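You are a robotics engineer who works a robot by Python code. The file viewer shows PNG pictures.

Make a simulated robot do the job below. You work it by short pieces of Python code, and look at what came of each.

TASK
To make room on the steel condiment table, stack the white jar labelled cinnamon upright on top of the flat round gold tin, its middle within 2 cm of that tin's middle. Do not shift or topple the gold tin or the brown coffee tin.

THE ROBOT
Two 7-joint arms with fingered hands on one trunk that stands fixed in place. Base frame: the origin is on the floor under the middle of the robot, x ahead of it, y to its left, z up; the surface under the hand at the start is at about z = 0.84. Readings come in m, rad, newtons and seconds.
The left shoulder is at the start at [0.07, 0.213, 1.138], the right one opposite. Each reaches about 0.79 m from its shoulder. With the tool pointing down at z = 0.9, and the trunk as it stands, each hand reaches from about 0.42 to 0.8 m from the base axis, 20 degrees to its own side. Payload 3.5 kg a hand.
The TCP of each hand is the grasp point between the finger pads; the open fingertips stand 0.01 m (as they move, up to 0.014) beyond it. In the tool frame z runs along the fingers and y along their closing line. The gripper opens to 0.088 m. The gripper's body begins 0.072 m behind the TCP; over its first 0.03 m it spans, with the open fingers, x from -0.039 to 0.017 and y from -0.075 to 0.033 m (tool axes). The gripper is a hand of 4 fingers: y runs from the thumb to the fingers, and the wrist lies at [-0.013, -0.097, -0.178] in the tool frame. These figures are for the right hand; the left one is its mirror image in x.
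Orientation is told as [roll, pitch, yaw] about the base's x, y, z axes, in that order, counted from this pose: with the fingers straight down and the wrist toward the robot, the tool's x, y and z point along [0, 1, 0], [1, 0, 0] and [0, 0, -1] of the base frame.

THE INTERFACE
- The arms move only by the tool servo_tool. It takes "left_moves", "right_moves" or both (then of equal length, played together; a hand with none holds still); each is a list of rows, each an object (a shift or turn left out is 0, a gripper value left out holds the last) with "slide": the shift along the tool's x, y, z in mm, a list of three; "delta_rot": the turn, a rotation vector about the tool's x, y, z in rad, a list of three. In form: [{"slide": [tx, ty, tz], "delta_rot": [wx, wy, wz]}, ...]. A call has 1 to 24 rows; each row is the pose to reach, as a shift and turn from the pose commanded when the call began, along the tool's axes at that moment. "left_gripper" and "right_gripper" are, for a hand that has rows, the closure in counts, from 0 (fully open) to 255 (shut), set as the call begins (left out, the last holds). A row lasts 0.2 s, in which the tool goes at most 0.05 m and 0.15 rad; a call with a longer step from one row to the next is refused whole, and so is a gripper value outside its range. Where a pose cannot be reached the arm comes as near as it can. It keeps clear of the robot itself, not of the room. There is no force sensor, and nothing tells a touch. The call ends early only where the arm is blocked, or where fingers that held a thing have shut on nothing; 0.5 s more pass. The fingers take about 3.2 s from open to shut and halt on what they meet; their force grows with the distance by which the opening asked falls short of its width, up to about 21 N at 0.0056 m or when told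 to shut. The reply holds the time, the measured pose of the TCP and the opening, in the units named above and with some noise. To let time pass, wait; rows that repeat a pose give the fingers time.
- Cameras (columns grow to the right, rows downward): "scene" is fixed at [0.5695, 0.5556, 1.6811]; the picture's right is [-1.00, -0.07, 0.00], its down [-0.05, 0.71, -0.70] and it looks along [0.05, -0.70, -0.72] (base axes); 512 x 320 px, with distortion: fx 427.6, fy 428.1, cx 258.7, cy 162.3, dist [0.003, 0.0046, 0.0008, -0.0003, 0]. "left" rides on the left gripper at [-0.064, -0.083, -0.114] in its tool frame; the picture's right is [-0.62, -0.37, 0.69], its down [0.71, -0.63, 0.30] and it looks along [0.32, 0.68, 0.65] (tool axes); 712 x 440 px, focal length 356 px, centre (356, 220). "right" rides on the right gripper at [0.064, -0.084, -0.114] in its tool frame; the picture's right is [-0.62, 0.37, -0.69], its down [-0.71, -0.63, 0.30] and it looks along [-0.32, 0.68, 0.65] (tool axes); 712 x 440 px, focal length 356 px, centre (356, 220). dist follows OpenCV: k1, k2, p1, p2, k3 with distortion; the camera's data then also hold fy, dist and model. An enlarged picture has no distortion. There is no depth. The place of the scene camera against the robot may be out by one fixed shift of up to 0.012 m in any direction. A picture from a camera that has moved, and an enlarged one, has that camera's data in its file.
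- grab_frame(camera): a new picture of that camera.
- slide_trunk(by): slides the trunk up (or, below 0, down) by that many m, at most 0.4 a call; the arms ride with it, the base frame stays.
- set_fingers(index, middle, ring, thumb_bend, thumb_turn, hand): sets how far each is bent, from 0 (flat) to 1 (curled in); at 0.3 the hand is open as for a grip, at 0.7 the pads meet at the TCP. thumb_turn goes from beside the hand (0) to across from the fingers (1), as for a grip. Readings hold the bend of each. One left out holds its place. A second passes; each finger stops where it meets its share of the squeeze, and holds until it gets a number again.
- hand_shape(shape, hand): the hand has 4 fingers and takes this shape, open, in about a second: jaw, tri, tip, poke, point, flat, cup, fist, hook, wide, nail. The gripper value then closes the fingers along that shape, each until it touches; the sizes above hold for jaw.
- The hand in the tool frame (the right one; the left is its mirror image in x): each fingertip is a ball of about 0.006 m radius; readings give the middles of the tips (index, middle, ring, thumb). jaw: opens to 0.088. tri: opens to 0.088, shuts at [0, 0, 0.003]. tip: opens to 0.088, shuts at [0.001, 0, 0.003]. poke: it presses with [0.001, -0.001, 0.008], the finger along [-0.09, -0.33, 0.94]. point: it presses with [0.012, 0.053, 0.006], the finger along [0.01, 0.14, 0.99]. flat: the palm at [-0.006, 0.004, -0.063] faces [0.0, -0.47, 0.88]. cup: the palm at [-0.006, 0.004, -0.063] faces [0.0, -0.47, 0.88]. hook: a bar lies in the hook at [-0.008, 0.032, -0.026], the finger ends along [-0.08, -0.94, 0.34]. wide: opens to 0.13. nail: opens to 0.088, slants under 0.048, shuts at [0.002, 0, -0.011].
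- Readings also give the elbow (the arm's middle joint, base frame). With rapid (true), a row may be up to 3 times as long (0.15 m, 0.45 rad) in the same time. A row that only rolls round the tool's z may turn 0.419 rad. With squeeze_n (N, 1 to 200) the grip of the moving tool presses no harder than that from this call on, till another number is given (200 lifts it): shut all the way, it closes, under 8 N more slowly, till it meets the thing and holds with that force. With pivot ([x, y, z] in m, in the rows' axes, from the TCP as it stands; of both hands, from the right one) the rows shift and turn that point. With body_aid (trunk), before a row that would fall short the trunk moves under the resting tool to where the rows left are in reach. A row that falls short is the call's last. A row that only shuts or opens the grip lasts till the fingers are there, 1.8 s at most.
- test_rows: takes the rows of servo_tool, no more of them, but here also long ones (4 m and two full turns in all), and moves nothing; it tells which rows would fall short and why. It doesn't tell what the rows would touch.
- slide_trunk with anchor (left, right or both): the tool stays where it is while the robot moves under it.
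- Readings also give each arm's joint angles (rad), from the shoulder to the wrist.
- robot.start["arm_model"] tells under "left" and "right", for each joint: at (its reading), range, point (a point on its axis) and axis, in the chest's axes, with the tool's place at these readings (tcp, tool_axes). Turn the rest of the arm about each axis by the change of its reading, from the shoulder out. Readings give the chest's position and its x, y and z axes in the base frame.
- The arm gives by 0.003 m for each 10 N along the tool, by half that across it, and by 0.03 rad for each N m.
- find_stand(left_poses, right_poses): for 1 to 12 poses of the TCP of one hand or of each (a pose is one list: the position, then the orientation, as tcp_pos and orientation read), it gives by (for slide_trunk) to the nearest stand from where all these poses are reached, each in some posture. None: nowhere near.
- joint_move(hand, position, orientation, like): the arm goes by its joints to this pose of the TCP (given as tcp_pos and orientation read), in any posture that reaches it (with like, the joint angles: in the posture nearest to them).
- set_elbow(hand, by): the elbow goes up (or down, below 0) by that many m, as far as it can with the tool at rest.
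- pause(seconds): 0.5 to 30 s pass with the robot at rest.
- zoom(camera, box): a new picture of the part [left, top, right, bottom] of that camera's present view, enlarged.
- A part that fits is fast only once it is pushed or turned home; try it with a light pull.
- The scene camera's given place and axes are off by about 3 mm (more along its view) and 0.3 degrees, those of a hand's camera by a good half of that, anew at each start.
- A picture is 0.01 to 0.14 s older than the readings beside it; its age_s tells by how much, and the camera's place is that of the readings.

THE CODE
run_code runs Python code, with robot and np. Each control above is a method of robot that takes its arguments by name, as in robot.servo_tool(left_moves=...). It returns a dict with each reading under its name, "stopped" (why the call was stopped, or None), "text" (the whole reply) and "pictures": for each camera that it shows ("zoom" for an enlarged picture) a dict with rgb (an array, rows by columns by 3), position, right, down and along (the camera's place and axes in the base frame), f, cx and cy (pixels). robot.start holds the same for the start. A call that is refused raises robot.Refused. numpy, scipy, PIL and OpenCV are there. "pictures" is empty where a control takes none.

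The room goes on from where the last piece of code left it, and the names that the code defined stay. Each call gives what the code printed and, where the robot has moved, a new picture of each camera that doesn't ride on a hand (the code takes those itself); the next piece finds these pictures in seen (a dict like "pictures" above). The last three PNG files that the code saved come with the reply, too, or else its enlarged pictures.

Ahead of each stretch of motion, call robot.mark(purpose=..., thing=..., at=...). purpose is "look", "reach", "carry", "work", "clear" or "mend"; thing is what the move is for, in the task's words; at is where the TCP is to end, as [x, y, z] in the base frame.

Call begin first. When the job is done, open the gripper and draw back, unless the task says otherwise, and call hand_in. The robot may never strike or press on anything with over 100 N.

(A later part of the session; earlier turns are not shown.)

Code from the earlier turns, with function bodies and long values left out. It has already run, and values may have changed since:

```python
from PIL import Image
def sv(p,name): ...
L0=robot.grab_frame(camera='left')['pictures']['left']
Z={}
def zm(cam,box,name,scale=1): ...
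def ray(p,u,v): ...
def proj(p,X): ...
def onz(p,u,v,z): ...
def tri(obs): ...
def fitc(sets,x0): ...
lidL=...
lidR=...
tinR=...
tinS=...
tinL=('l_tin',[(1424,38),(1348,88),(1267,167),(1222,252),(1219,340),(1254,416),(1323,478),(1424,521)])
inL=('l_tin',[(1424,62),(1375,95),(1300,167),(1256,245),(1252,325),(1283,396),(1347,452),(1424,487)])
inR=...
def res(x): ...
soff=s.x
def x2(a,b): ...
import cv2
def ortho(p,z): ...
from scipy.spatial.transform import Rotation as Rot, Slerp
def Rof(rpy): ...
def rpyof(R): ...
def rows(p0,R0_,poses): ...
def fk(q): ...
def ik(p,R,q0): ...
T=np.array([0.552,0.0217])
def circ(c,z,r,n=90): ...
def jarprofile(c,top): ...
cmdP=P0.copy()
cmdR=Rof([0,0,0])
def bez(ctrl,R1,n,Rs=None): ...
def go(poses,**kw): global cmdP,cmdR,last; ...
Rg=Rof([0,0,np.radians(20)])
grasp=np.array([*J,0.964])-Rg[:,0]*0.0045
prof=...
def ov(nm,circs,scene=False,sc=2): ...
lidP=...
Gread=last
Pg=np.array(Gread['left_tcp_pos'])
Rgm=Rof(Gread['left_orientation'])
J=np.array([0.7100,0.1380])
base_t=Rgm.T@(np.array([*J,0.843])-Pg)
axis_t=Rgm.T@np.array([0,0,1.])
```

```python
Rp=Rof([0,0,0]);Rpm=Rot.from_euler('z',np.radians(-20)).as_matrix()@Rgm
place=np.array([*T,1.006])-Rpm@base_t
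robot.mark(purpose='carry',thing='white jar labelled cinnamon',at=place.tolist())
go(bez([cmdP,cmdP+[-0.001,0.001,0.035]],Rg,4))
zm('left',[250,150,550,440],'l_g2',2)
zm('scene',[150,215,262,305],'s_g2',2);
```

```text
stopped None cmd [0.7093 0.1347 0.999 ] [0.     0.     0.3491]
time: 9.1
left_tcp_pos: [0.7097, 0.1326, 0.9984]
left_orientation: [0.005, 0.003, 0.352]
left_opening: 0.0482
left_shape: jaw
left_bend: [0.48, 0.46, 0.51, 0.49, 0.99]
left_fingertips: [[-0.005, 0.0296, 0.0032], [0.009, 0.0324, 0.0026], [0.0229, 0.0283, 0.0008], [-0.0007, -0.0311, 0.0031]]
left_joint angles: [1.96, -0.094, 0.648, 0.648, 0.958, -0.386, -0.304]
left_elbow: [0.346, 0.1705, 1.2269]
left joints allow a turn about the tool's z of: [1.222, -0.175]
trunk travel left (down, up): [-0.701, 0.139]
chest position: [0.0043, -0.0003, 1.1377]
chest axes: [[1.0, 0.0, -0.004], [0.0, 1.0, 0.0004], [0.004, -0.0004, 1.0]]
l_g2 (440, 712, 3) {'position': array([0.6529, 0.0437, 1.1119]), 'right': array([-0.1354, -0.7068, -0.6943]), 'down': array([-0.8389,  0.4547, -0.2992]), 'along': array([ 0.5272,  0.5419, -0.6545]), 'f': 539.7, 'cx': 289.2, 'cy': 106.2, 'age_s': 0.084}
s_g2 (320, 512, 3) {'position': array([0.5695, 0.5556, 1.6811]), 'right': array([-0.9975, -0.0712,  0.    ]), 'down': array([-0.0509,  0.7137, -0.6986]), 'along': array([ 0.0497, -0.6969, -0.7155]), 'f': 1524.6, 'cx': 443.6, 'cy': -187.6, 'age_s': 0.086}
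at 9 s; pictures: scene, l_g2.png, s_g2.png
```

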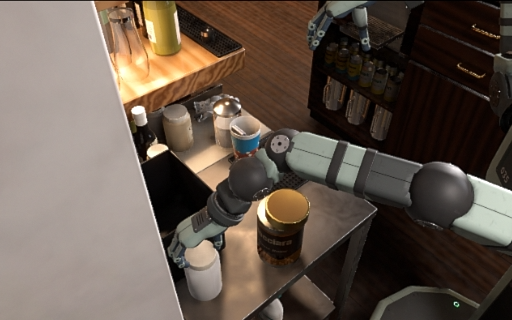

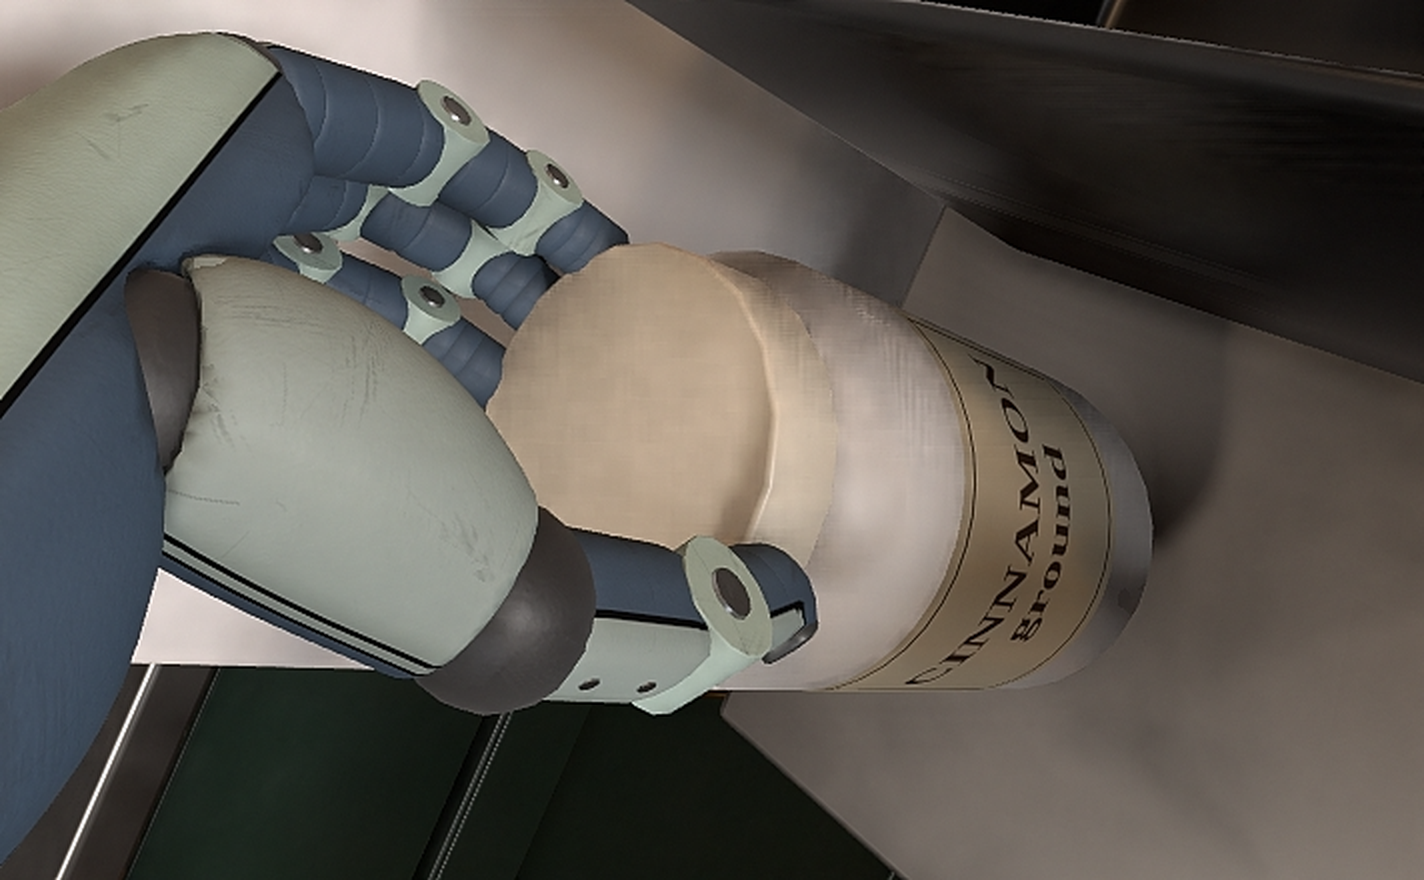

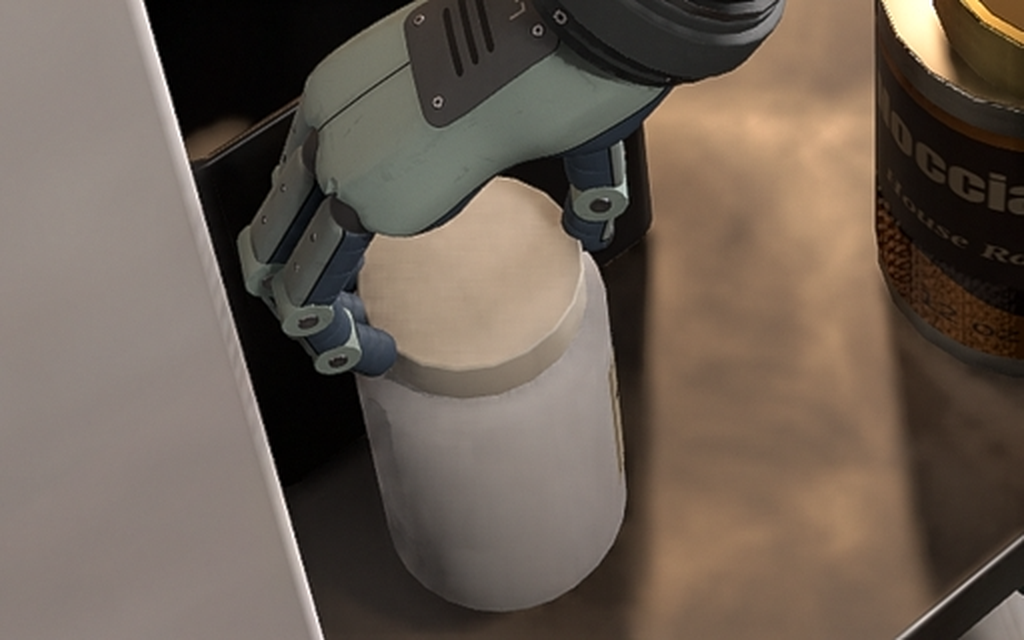

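```python
above=place+[0,0,0.02]
path=bez([cmdP,cmdP+[0,0.004,0.09],[0.69,0.145,1.195],[0.62,0.08,1.195],above+[0,0,0.04],above],Rp,19)
print(robot.test_rows(left_moves=rows(cmdP,cmdR,path))['text'])
robot.mark(purpose='carry',thing='white jar labelled cinnamon',at=place.tolist())
go(path)
A=last
zm('left',[250,150,550,440],'l_a',2)
zm('left',[420,250,660,420],'l_a2',2)
zm('scene',[200,130,370,275],'s_a',2);
```

```text
every row is in reach
left fingertips at the last pose, as now bent (base frame): [[0.581, 0.012, 1.145], [0.583, 0.026, 1.145], [0.579, 0.04, 1.148], [0.52, 0.016, 1.145]]
stopped None cmd [0.5516 0.0174 1.1482] [0. 0. 0.]
time: 13.4
left_tcp_pos: [0.5504, 0.0163, 1.1473]
left_orientation: [0.004, 0.002, 0.006]
left_opening: 0.0482
left_shape: jaw
left_bend: [0.48, 0.46, 0.5, 0.49, 1.0]
left_fingertips: [[-0.005, 0.0296, 0.0032], [0.009, 0.0324, 0.0026], [0.0229, 0.0283, 0.0008], [0.0, -0.0316, 0.0027]]
left_joint angles: [2.505, 0.052, 1.051, 1.395, 1.124, -0.365, -0.22]
left_elbow: [0.2577, 0.2041, 1.365]
left joints allow a turn about the tool's z of: [1.92, -0.524]
trunk travel left (down, up): [-0.701, 0.139]
chest position: [0.0036, -0.0011, 1.1374]
chest axes: [[1.0, 0.0, -0.0032], [0.0, 1.0, 0.0006], [0.0032, -0.0006, 1.0]]
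l_a (440, 712, 3) {'position': array([ 0.4679, -0.049 ,  1.2616]), 'right': array([-0.3665, -0.6181, -0.6954]), 'down': array([-0.634 ,  0.713 , -0.2995]), 'along': array([ 0.681 ,  0.3311, -0.6531]), 'f': 539.7, 'cx': 289.2, 'cy': 106.2, 'age_s': 0.093}
l_a2 (440, 712, 3) {'position': array([ 0.4679, -0.049 ,  1.2616]), 'right': array([-0.3665, -0.6181, -0.6954]), 'down': array([-0.634 ,  0.713 , -0.2995]), 'along': array([ 0.681 ,  0.3311, -0.6531]), 'f': 920.7, 'cx': -120.2, 'cy': -77.6, 'age_s': 0.093}
s_a (320, 512, 3) {'position': array([0.5695, 0.5556, 1.6811]), 'right': array([-0.9975, -0.0712,  0.    ]), 'down': array([-0.0509,  0.7137, -0.6986]), 'along': array([ 0.0497, -0.6969, -0.7155]), 'f': 945.1, 'cx': 197.7, 'cy': 71.3, 'age_s': 0.095}
at 13 s; pictures: scene, l_a.png, l_a2.png, s_a.png
```

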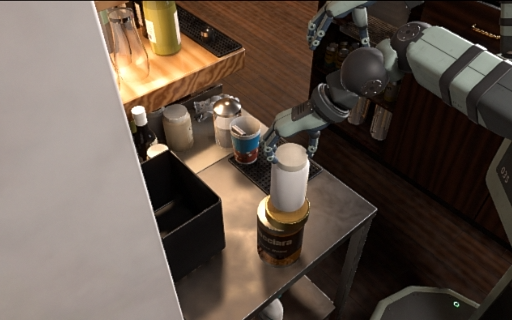

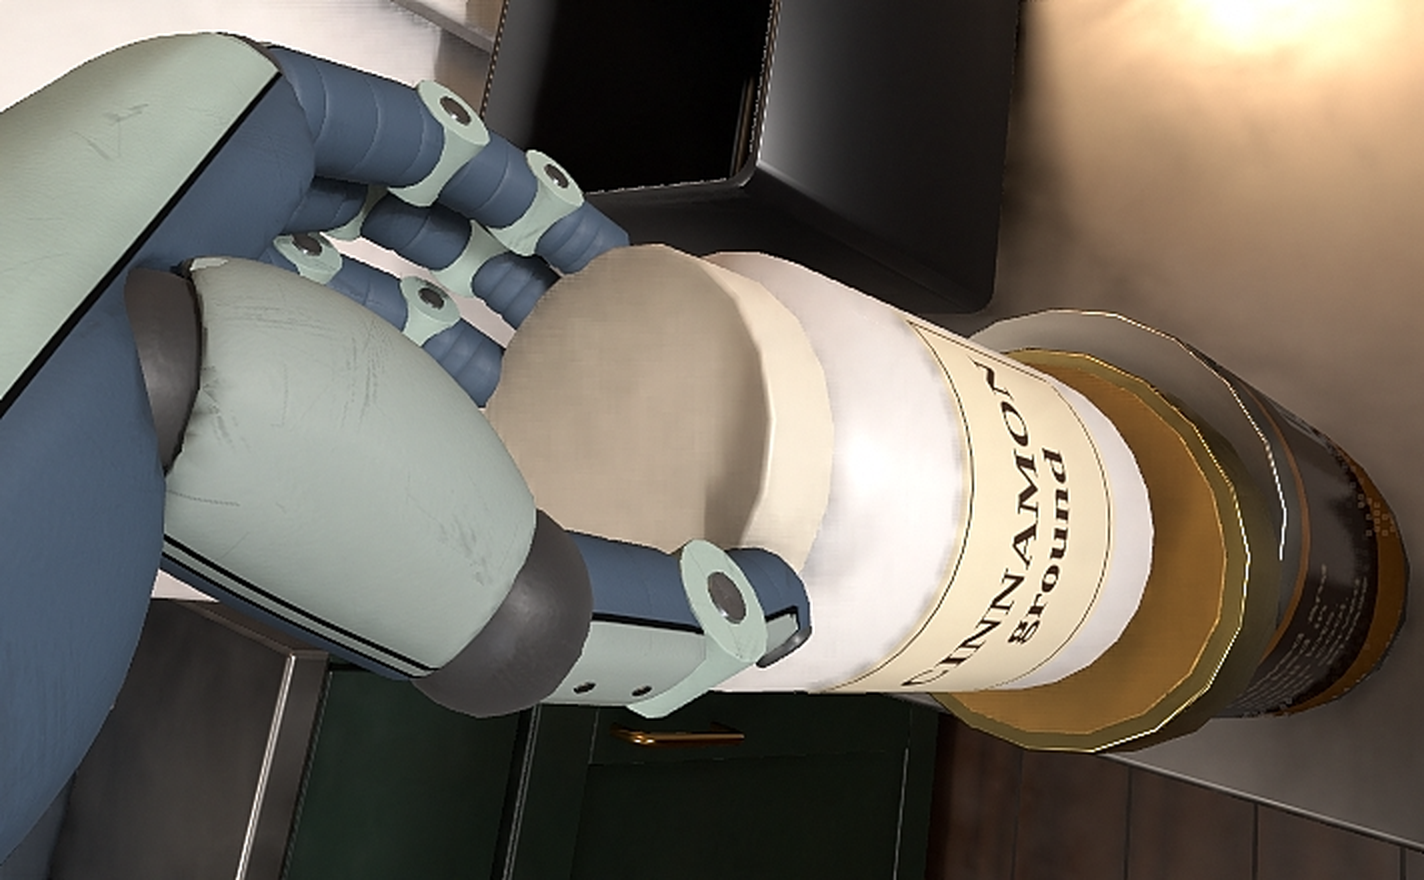

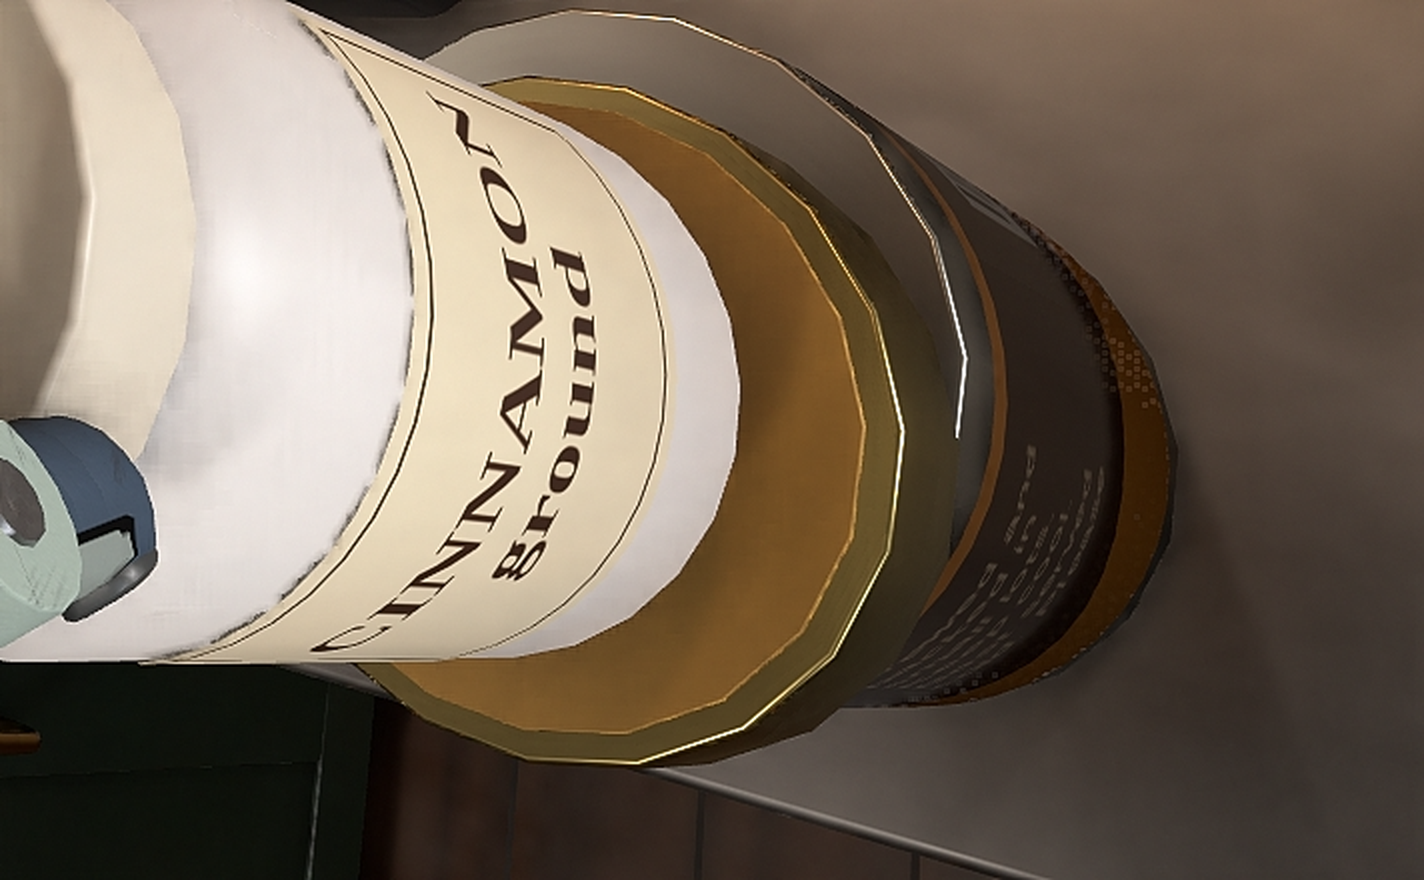

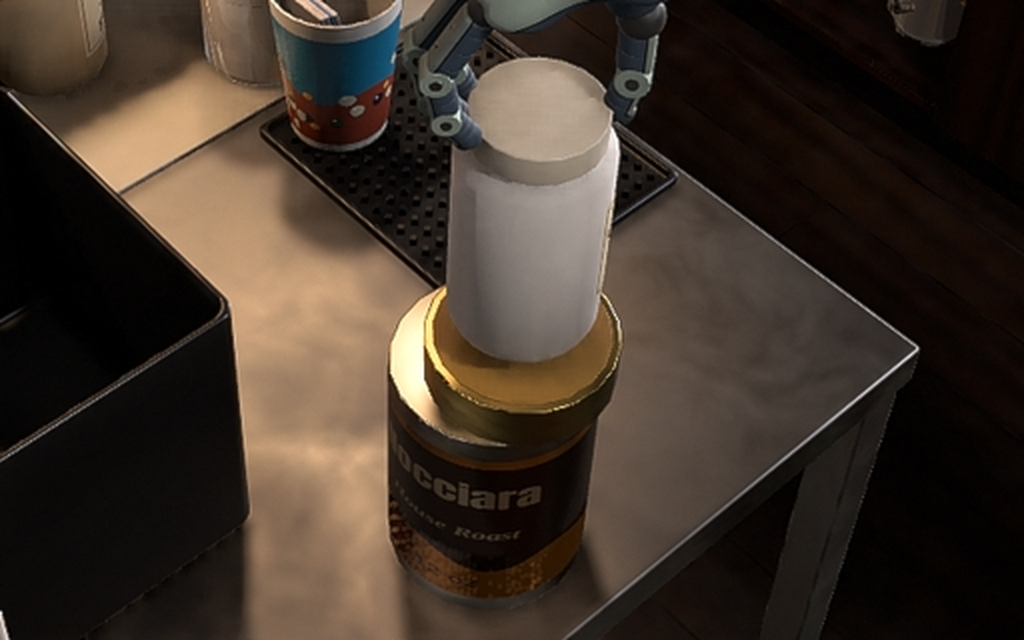

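```python
def sc(nm):
    p=dict(Z[nm]);p['position']=p['position']+soff;Z[nm+'c']=p;return nm+'c'
tinA=('l_a2',[(530,76),(628,86),(725,131),(812,209),(876,313),(905,432),(891,553),(836,657),(746,729),(637,765),(521,760),(415,713)])
inA=('l_a2',[(615,111),(705,155),(783,226),(840,322),(865,431),(853,539),(803,633),(722,700),(622,733),(516,727),(420,686)])
tS=(sc('s_tin'),tinS[1])
for s in ([tinA,tinL],[tinA,tinL,tinR],[tinA,tS],[tinA,tinL,tinR,tS],[inA,inL,inR]):
    print([n for n,_ in s],fitc(s,[0.55,0.02,1.0,0.045])[0])
bA=('l_a2',[(618,156),(668,200),(707,258),(732,322),(741,385),(735,450),(716,515),(682,572),(632,615),(575,646)])
bSa=(sc('s_a'),[(456,325),(475,346),(500,358),(525,362),(552,357),(577,344),(594,325)])
print('base now',fitc([bA,bSa],[0.55,0.02,1.03,0.033])[0])
bG=('l_g1',[(1075,395),(1105,425),(1128,460),(1144,500),(1149,537),(1145,575),(1133,612),(1112,643),(1083,668),(1050,686)])
bSg=(sc('s_g1'),[(410,540),(435,570),(470,589),(515,596),(560,587),(598,563),(622,528)])
print('base at pick',fitc([bG,bSg],[0.71,0.14,0.85,0.033])[0])
Pa=np.array(A['left_tcp_pos']);Ra=Rof(A['left_orientation']);b=Pa+Ra@base_t;print(b,Ra@axis_t)
zm('scene',[245,135,335,235],'s_a2',2)
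ov('s_a2',[(T,1.006,0.0445,(255,0,0))]+[(b,b[2]+z-0.843,r,c) for z,r,c in prof],True)
# table height from box foot edge and table edges, in several views
print(tri([(L0,1032/2,502/2),(Z['l_g1'],644/2,718/2)]))
```

```text
['l_a2', 'l_tin'] [0.5515 0.0222 1.0075 0.0445]
['l_a2', 'l_tin', 'r_tin2'] [0.5518 0.022  1.0064 0.0445]
['l_a2', 's_tinc'] [0.552  0.0223 1.0065 0.0446]
['l_a2', 'l_tin', 'r_tin2', 's_tinc'] [0.5521 0.022  1.0061 0.0445]
['l_a2', 'l_tin', 'r_tin2'] [0.5516 0.022  1.0077 0.0408]
base now [0.5525 0.0206 1.0279 0.0333]
base at pick [0.7094 0.1372 0.8455 0.0333]
[0.5507 0.0205 1.0251] [0.001 0.001 1.   ]
s_a2 (320, 512, 3) {'position': array([0.5695, 0.5556, 1.6811]), 'right': array([-0.9975, -0.0712,  0.    ]), 'down': array([-0.0509,  0.7137, -0.6986]), 'along': array([ 0.0497, -0.6969, -0.7155]), 'f': 1370.2, 'cx': 155.6, 'cy': 87.3, 'age_s': 0.095}
(array([0.6914, 0.246 , 0.8386]), [np.float64(2.051984794887272e-05), np.float64(2.05198479488631e-05)])
at 13 s; pictures: s_a2.png
```

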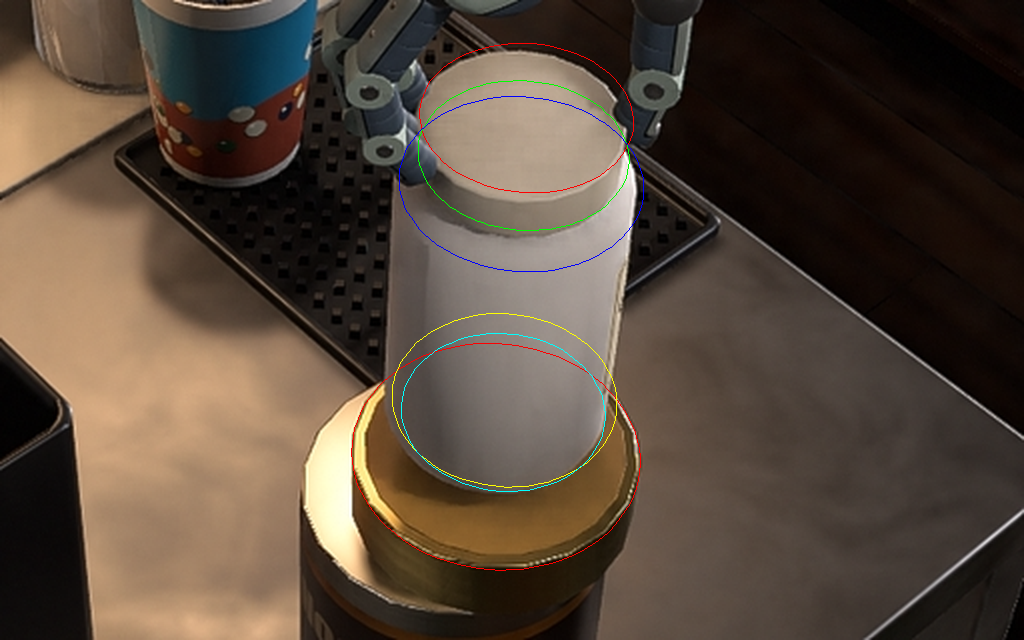

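```python
place=np.array([cmdP[0],cmdP[1]+0.001,1.1295])
robot.mark(purpose='carry',thing='white jar labelled cinnamon',at=place.tolist())
p0=cmdP.copy()
go([(p0+(place-p0)*f,cmdR) for f in (0.2,0.45,0.67,0.83,0.93,1.0)])
zm('left',[250,150,550,440],'l_b',2)
zm('left',[420,250,660,420],'l_b2',2)
zm('scene',[220,180,348,270],'s_b',2)
def shift(a,b,box):
    x0,y0,x1,y1=box
    f=lambda n:cv2.cvtColor(Z[n]['rgb'],cv2.COLOR_RGB2GRAY).astype(np.float32)[y0:y1,x0:x1]
    W=np.eye(2,3,dtype=np.float32)
    c,W=cv2.findTransformECC(f(a),f(b),W,cv2.MOTION_TRANSLATION)
    return round(c,3),W[:,2]
for n in ('l_g2','l_a','l_b'): print(n,shift('l_g1',n,(490,215,545,325)))
```

```text
stopped None cmd [0.5516 0.0184 1.1295] [0. 0. 0.]
time: 14.8
left_tcp_pos: [0.5496, 0.0168, 1.1315]
left_orientation: [0.004, 0.001, 0.004]
left_opening: 0.048
left_shape: jaw
left_bend: [0.48, 0.46, 0.5, 0.49, 1.0]
left_fingertips: [[-0.005, 0.0296, 0.0032], [0.009, 0.0324, 0.0026], [0.0229, 0.0283, 0.0008], [0.0, -0.0316, 0.0027]]
left_joint angles: [2.482, 0.07, 1.049, 1.449, 1.105, -0.318, -0.185]
left_elbow: [0.261, 0.2095, 1.3613]
left joints allow a turn about the tool's z of: [2.269, -0.524]
trunk travel left (down, up): [-0.701, 0.139]
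chest position: [0.0031, -0.0013, 1.1374]
chest axes: [[1.0, -0.0001, -0.0027], [0.0001, 1.0, 0.0008], [0.0027, -0.0008, 1.0]]
l_b (440, 712, 3) {'position': array([ 0.4676, -0.048 ,  1.2451]), 'right': array([-0.3664, -0.6189, -0.6948]), 'down': array([-0.6318,  0.7138, -0.3026]), 'along': array([ 0.6832,  0.328 , -0.6525]), 'f': 539.7, 'cx': 289.2, 'cy': 106.2, 'age_s': 0.079}
l_b2 (440, 712, 3) {'position': array([ 0.4676, -0.048 ,  1.2451]), 'right': array([-0.3664, -0.6189, -0.6948]), 'down': array([-0.6318,  0.7138, -0.3026]), 'along': array([ 0.6832,  0.328 , -0.6525]), 'f': 920.7, 'cx': -120.2, 'cy': -77.6, 'age_s': 0.079}
s_b (320, 512, 3) {'position': array([0.5695, 0.5556, 1.6811]), 'right': array([-0.9975, -0.0712,  0.    ]), 'down': array([-0.0509,  0.7137, -0.6986]), 'along': array([ 0.0497, -0.6969, -0.7155]), 'f': 1523.2, 'cx': 165.8, 'cy': -63.0, 'age_s': 0.082}
l_g2 (0.892, array([ 2.2895, -1.2989], dtype=float32))
l_a (0.811, array([1.4345, 0.2986], dtype=float32))
l_b (0.848, array([ 0.9375, -0.9888], dtype=float32))
at 15 s; pictures: scene, l_b.png, l_b2.png, s_b.png
```

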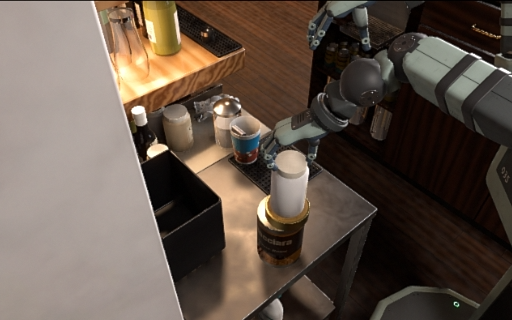

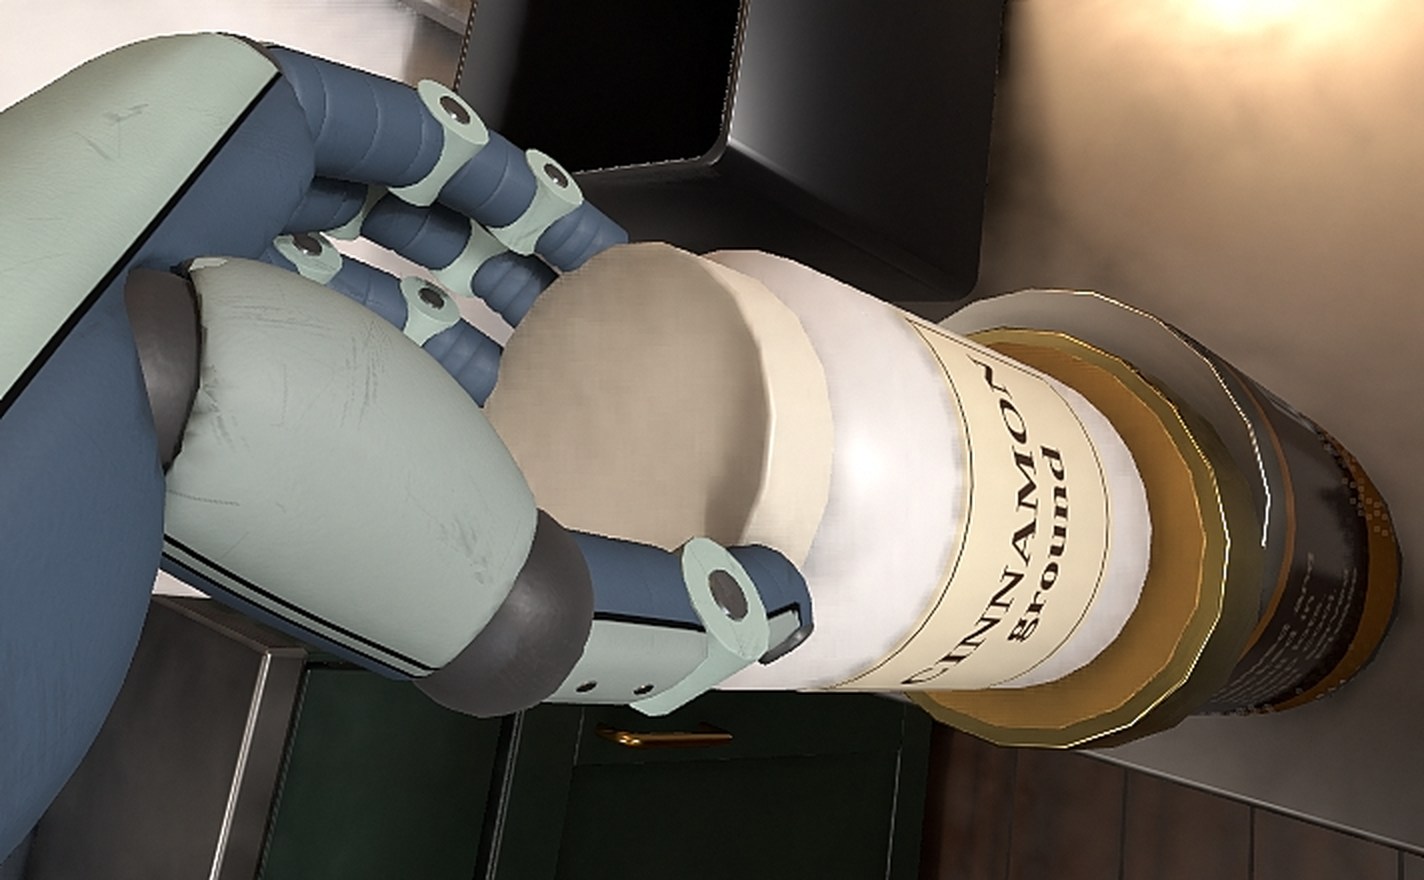

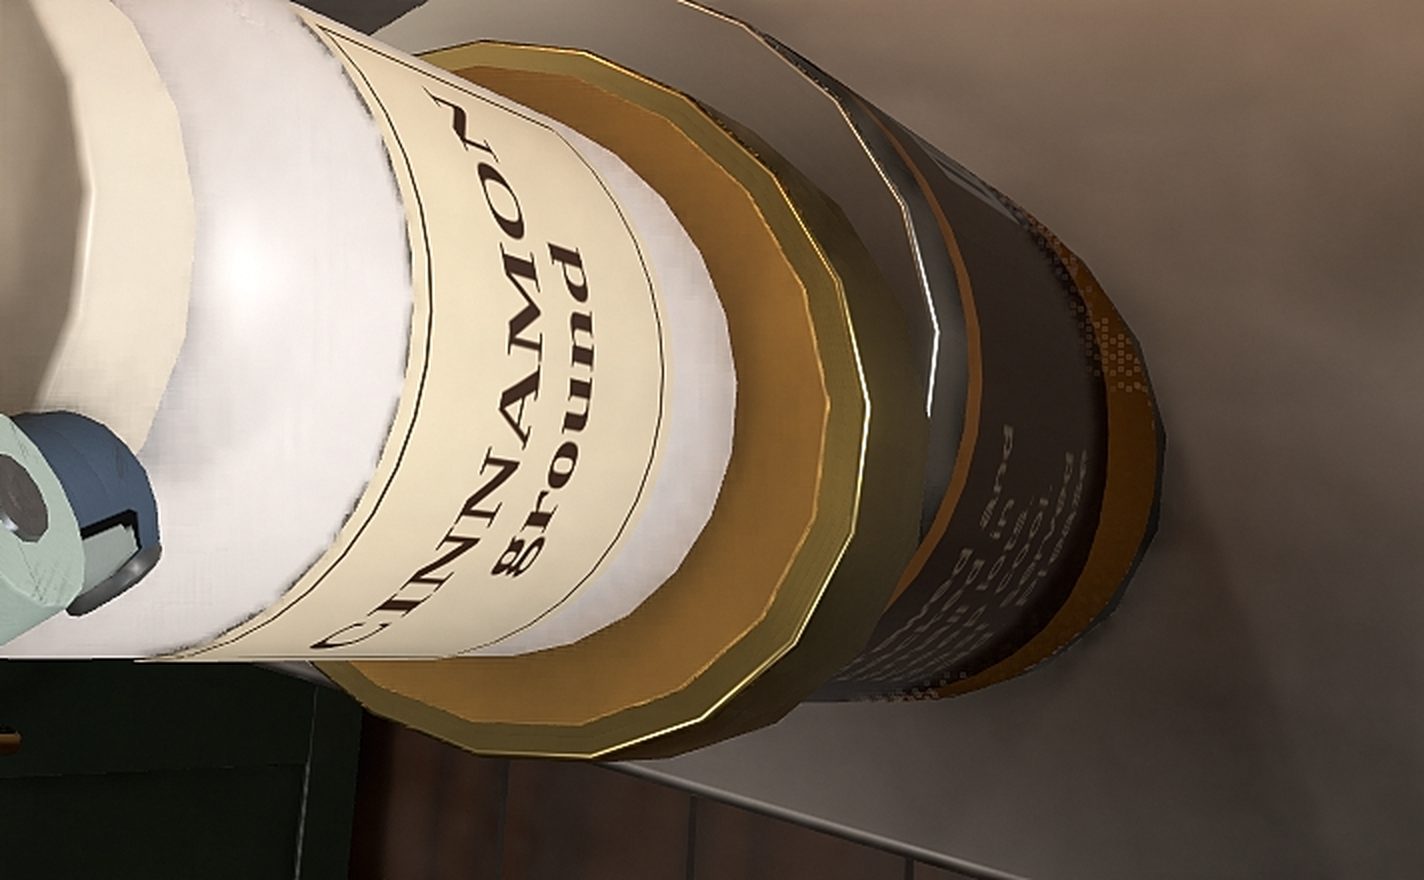

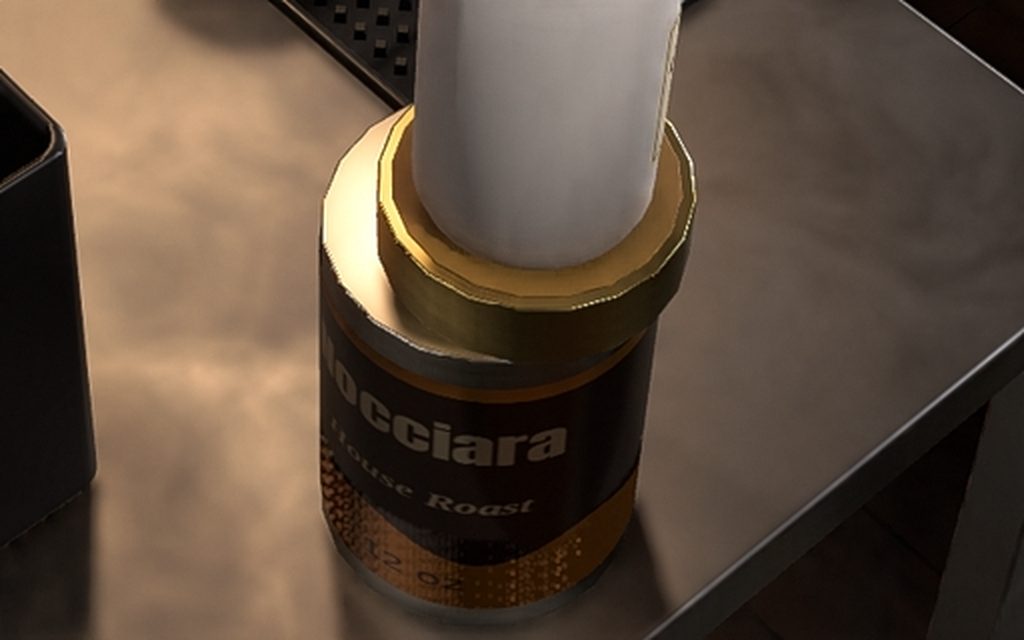

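```python
back=np.array([0.48,0.12,1.26])
robot.mark(purpose='clear',thing='white jar labelled cinnamon',at=back.tolist())
go([(cmdP,cmdR)],left_gripper=0)
zm('left',[250,150,550,440],'l_c',2)
zm('scene',[200,130,370,275],'s_c',2);
```

```text
stopped None cmd [0.5516 0.0184 1.1295] [0. 0. 0.]
time: 17.1
left_tcp_pos: [0.5505, 0.0169, 1.13]
left_orientation: [0.004, 0.001, 0.006]
left_opening: 0.0827
left_shape: jaw
left_bend: [0.3, 0.3, 0.3, 0.35, 0.97]
left_fingertips: [[-0.0047, 0.05, 0.0019], [0.0091, 0.0486, 0.0039], [0.0243, 0.0499, 0.0], [0.0004, -0.0498, 0.0012]]
left_joint angles: [2.48, 0.07, 1.047, 1.449, 1.105, -0.318, -0.185]
left_elbow: [0.2619, 0.2097, 1.3635]
left joints allow a turn about the tool's z of: [2.269, -0.524]
trunk travel left (down, up): [-0.701, 0.139]
chest position: [0.0031, -0.001, 1.1374]
chest axes: [[1.0, 0.0, -0.0027], [0.0, 1.0, 0.0006], [0.0027, -0.0006, 1.0]]
l_c (440, 712, 3) {'position': array([ 0.4672, -0.0493,  1.243 ]), 'right': array([-0.3672, -0.6185, -0.6947]), 'down': array([-0.6335,  0.7132, -0.3002]), 'along': array([ 0.6811,  0.3299, -0.6537]), 'f': 539.7, 'cx': 289.2, 'cy': 106.2, 'age_s': 0.095}
s_c (320, 512, 3) {'position': array([0.5695, 0.5556, 1.6811]), 'right': array([-0.9975, -0.0712,  0.    ]), 'down': array([-0.0509,  0.7137, -0.6986]), 'along': array([ 0.0497, -0.6969, -0.7155]), 'f': 945.1, 'cx': 197.7, 'cy': 71.3, 'age_s': 0.098}
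at 17 s; pictures: scene, l_c.png, s_c.png
```

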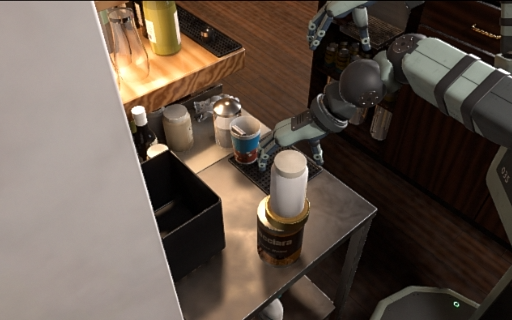

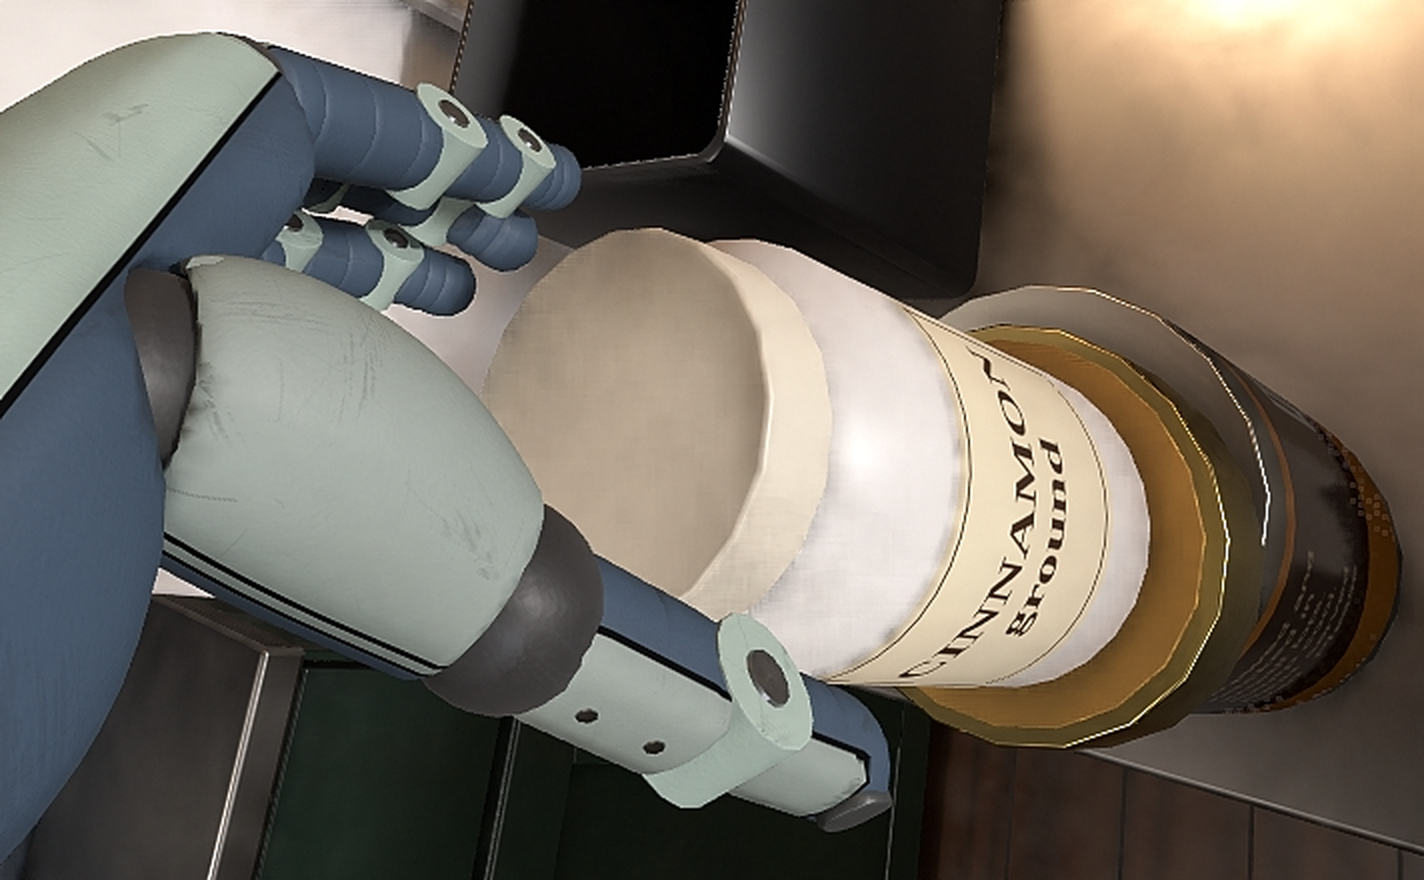

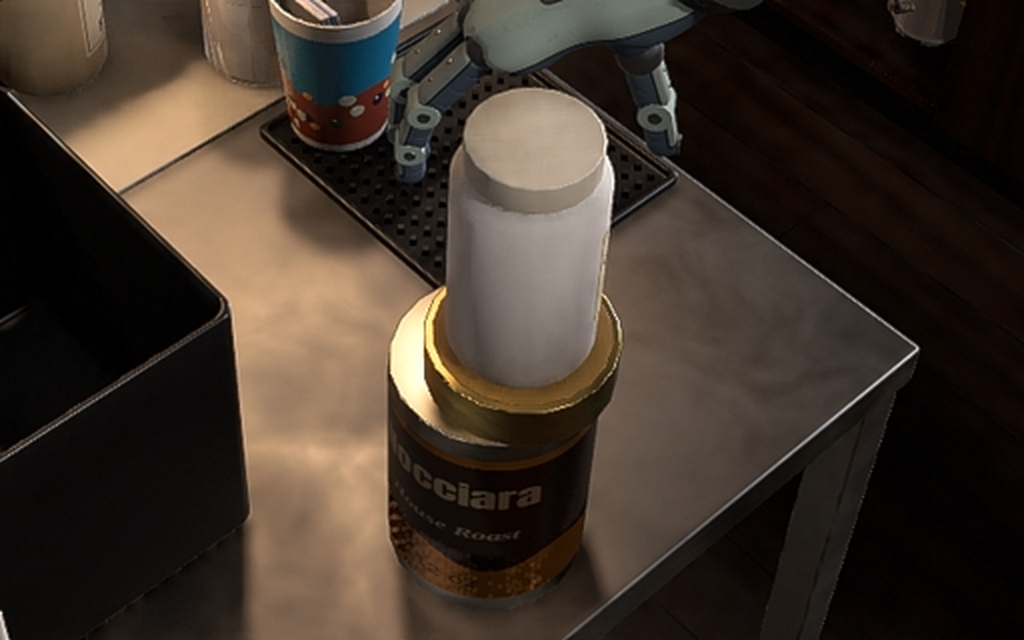

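```python
path=bez([cmdP,cmdP+[0,0,0.06],cmdP+[0,0,0.10],back],cmdR,10)
print(robot.test_rows(left_moves=rows(cmdP,cmdR,path))['text'])
robot.mark(purpose='clear',thing='white jar labelled cinnamon',at=back.tolist())
go(path)
zm('scene',[220,180,348,270],'s_d',2)
a=np.array(Image.open('s_tin0.png'));b=np.array(Image.open('s_d.png'))
print('coffee label shift px',shift('s_tin0','s_d',(165,195,310,300)),'gold rim shift px',shift('s_tin0','s_d',(195,145,335,180)))
ov('s_d',[(T,1.0065,0.0445,(255,0,0)),([0.5628,0.0173],0.9823,0.0496,(0,255,0)),(T,1.012,0.0333,(0,255,255))],True)
zm('right',[0,0,300,250],'r_d',2)
ov('r_d',[(T,1.0065,0.0445,(255,0,0)),(T,1.012,0.0333,(0,255,255)),(T,1.132,0.029,(0,255,0))])
```

```text
every row is in reach
left fingertips at the last pose, as now bent (base frame): [[0.529, 0.114, 1.258], [0.528, 0.128, 1.256], [0.529, 0.143, 1.26], [0.429, 0.119, 1.259]]
stopped None cmd [0.48 0.12 1.26] [0. 0. 0.]
time: 20.3
left_tcp_pos: [0.4789, 0.1192, 1.2592]
left_orientation: [0.006, 0.001, 0.004]
left_opening: 0.0827
left_shape: jaw
left_bend: [0.3, 0.3, 0.3, 0.35, 0.97]
left_fingertips: [[-0.0047, 0.05, 0.0019], [0.0091, 0.0486, 0.0039], [0.0243, 0.0499, 0.0], [0.0004, -0.0498, 0.0012]]
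left_joint angles: [2.815, 0.309, 1.035, 1.501, 1.288, -0.583, -0.45]
left_elbow: [0.1784, 0.2811, 1.4058]
left joints allow a turn about the tool's z of: [2.269, -0.873]
trunk travel left (down, up): [-0.701, 0.139]
chest position: [0.0021, -0.0, 1.1378]
chest axes: [[1.0, 0.0, -0.0023], [0.0, 1.0, 0.0002], [0.0023, -0.0002, 1.0]]
s_d (320, 512, 3) {'position': array([0.5695, 0.5556, 1.6811]), 'right': array([-0.9975, -0.0712,  0.    ]), 'down': array([-0.0509,  0.7137, -0.6986]), 'along': array([ 0.0497, -0.6969, -0.7155]), 'f': 1523.2, 'cx': 165.8, 'cy': -63.0, 'age_s': 0.094}
coffee label shift px (0.981, array([-0.0045,  0.0062], dtype=float32)) gold rim shift px (0.921, array([ 0.4163, -0.1651], dtype=float32))
r_d (440, 712, 3) {'position': array([ 0.388 , -0.0955,  1.3722]), 'right': array([ 0.3703, -0.6205,  0.6913]), 'down': array([-0.6308, -0.7142, -0.3033]), 'along': array([ 0.6819, -0.3238, -0.6559]), 'f': 626.1, 'cx': 626.6, 'cy': 387.2, 'age_s': 0.096}
at 20 s; pictures: scene, s_d.png, r_d.png
```

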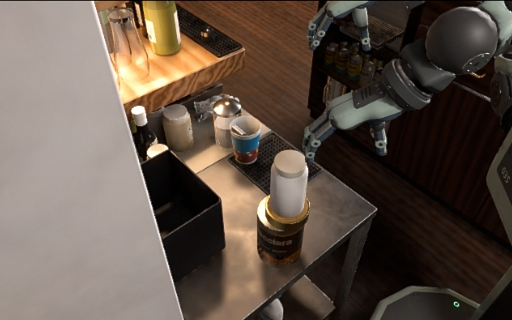

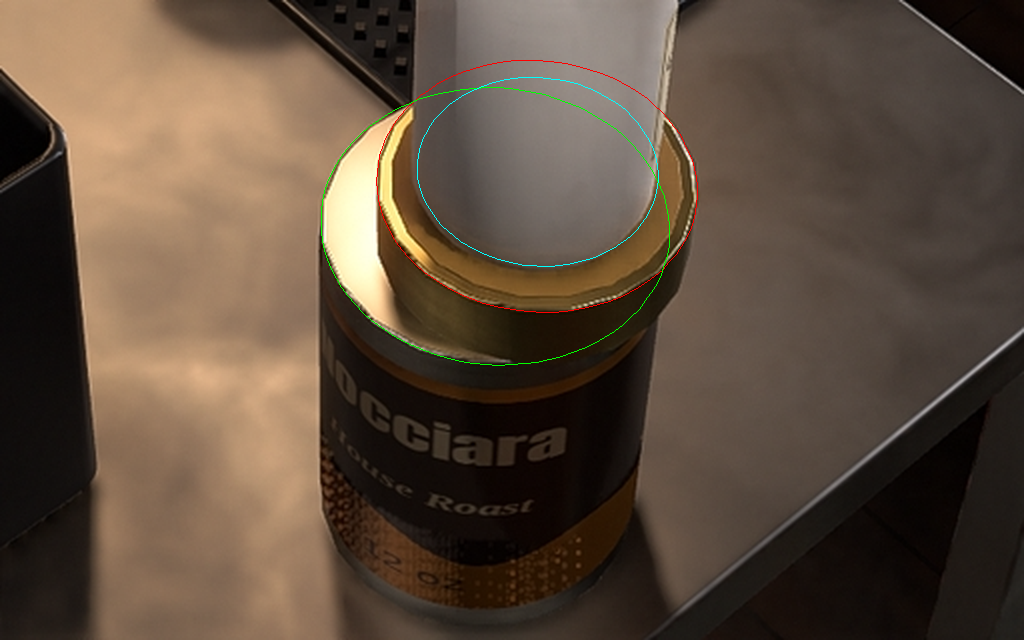

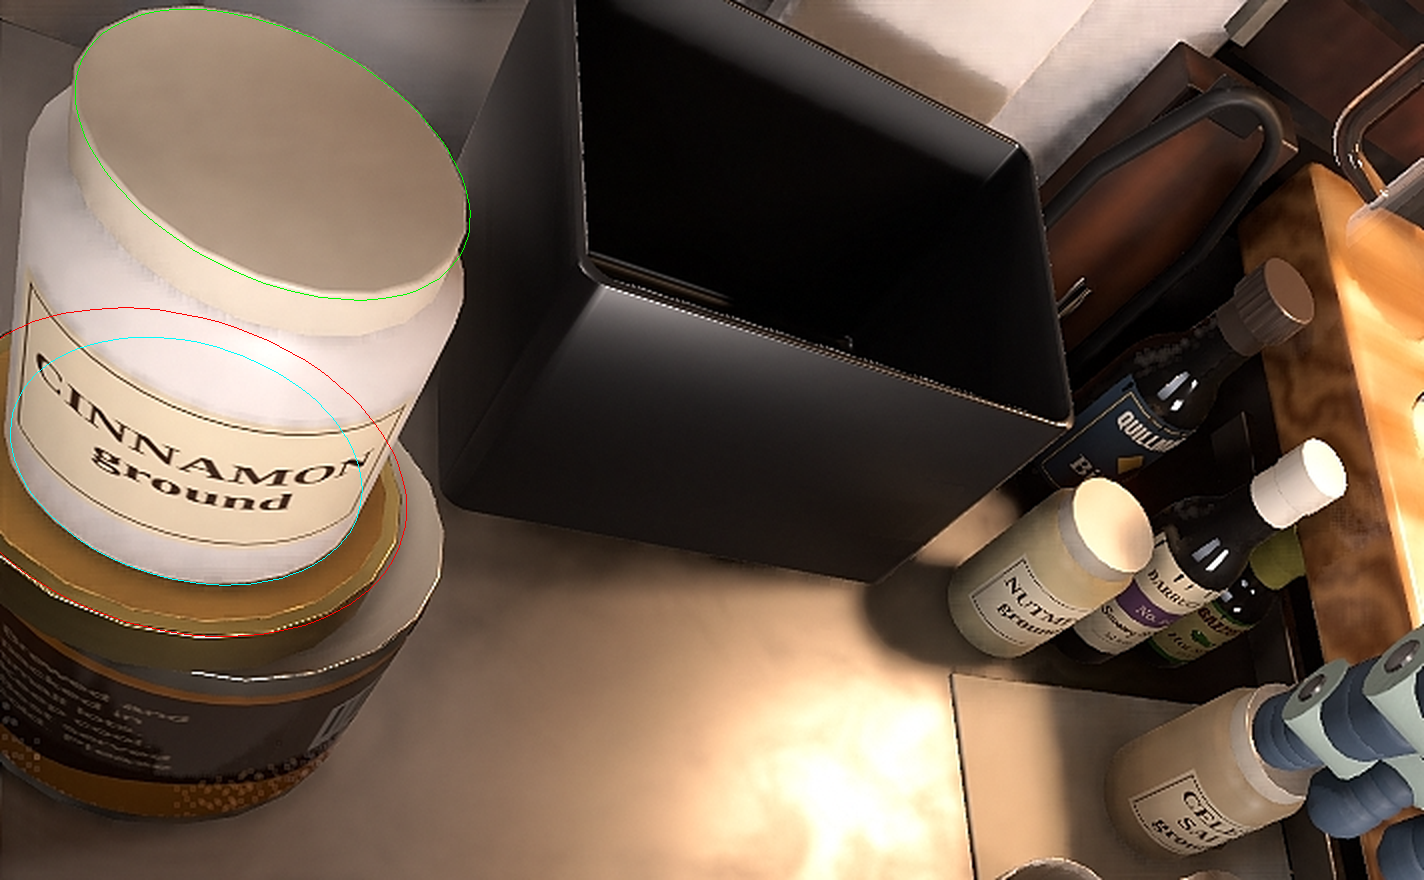

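Request:
hand_in()

```text
Handed in.
```

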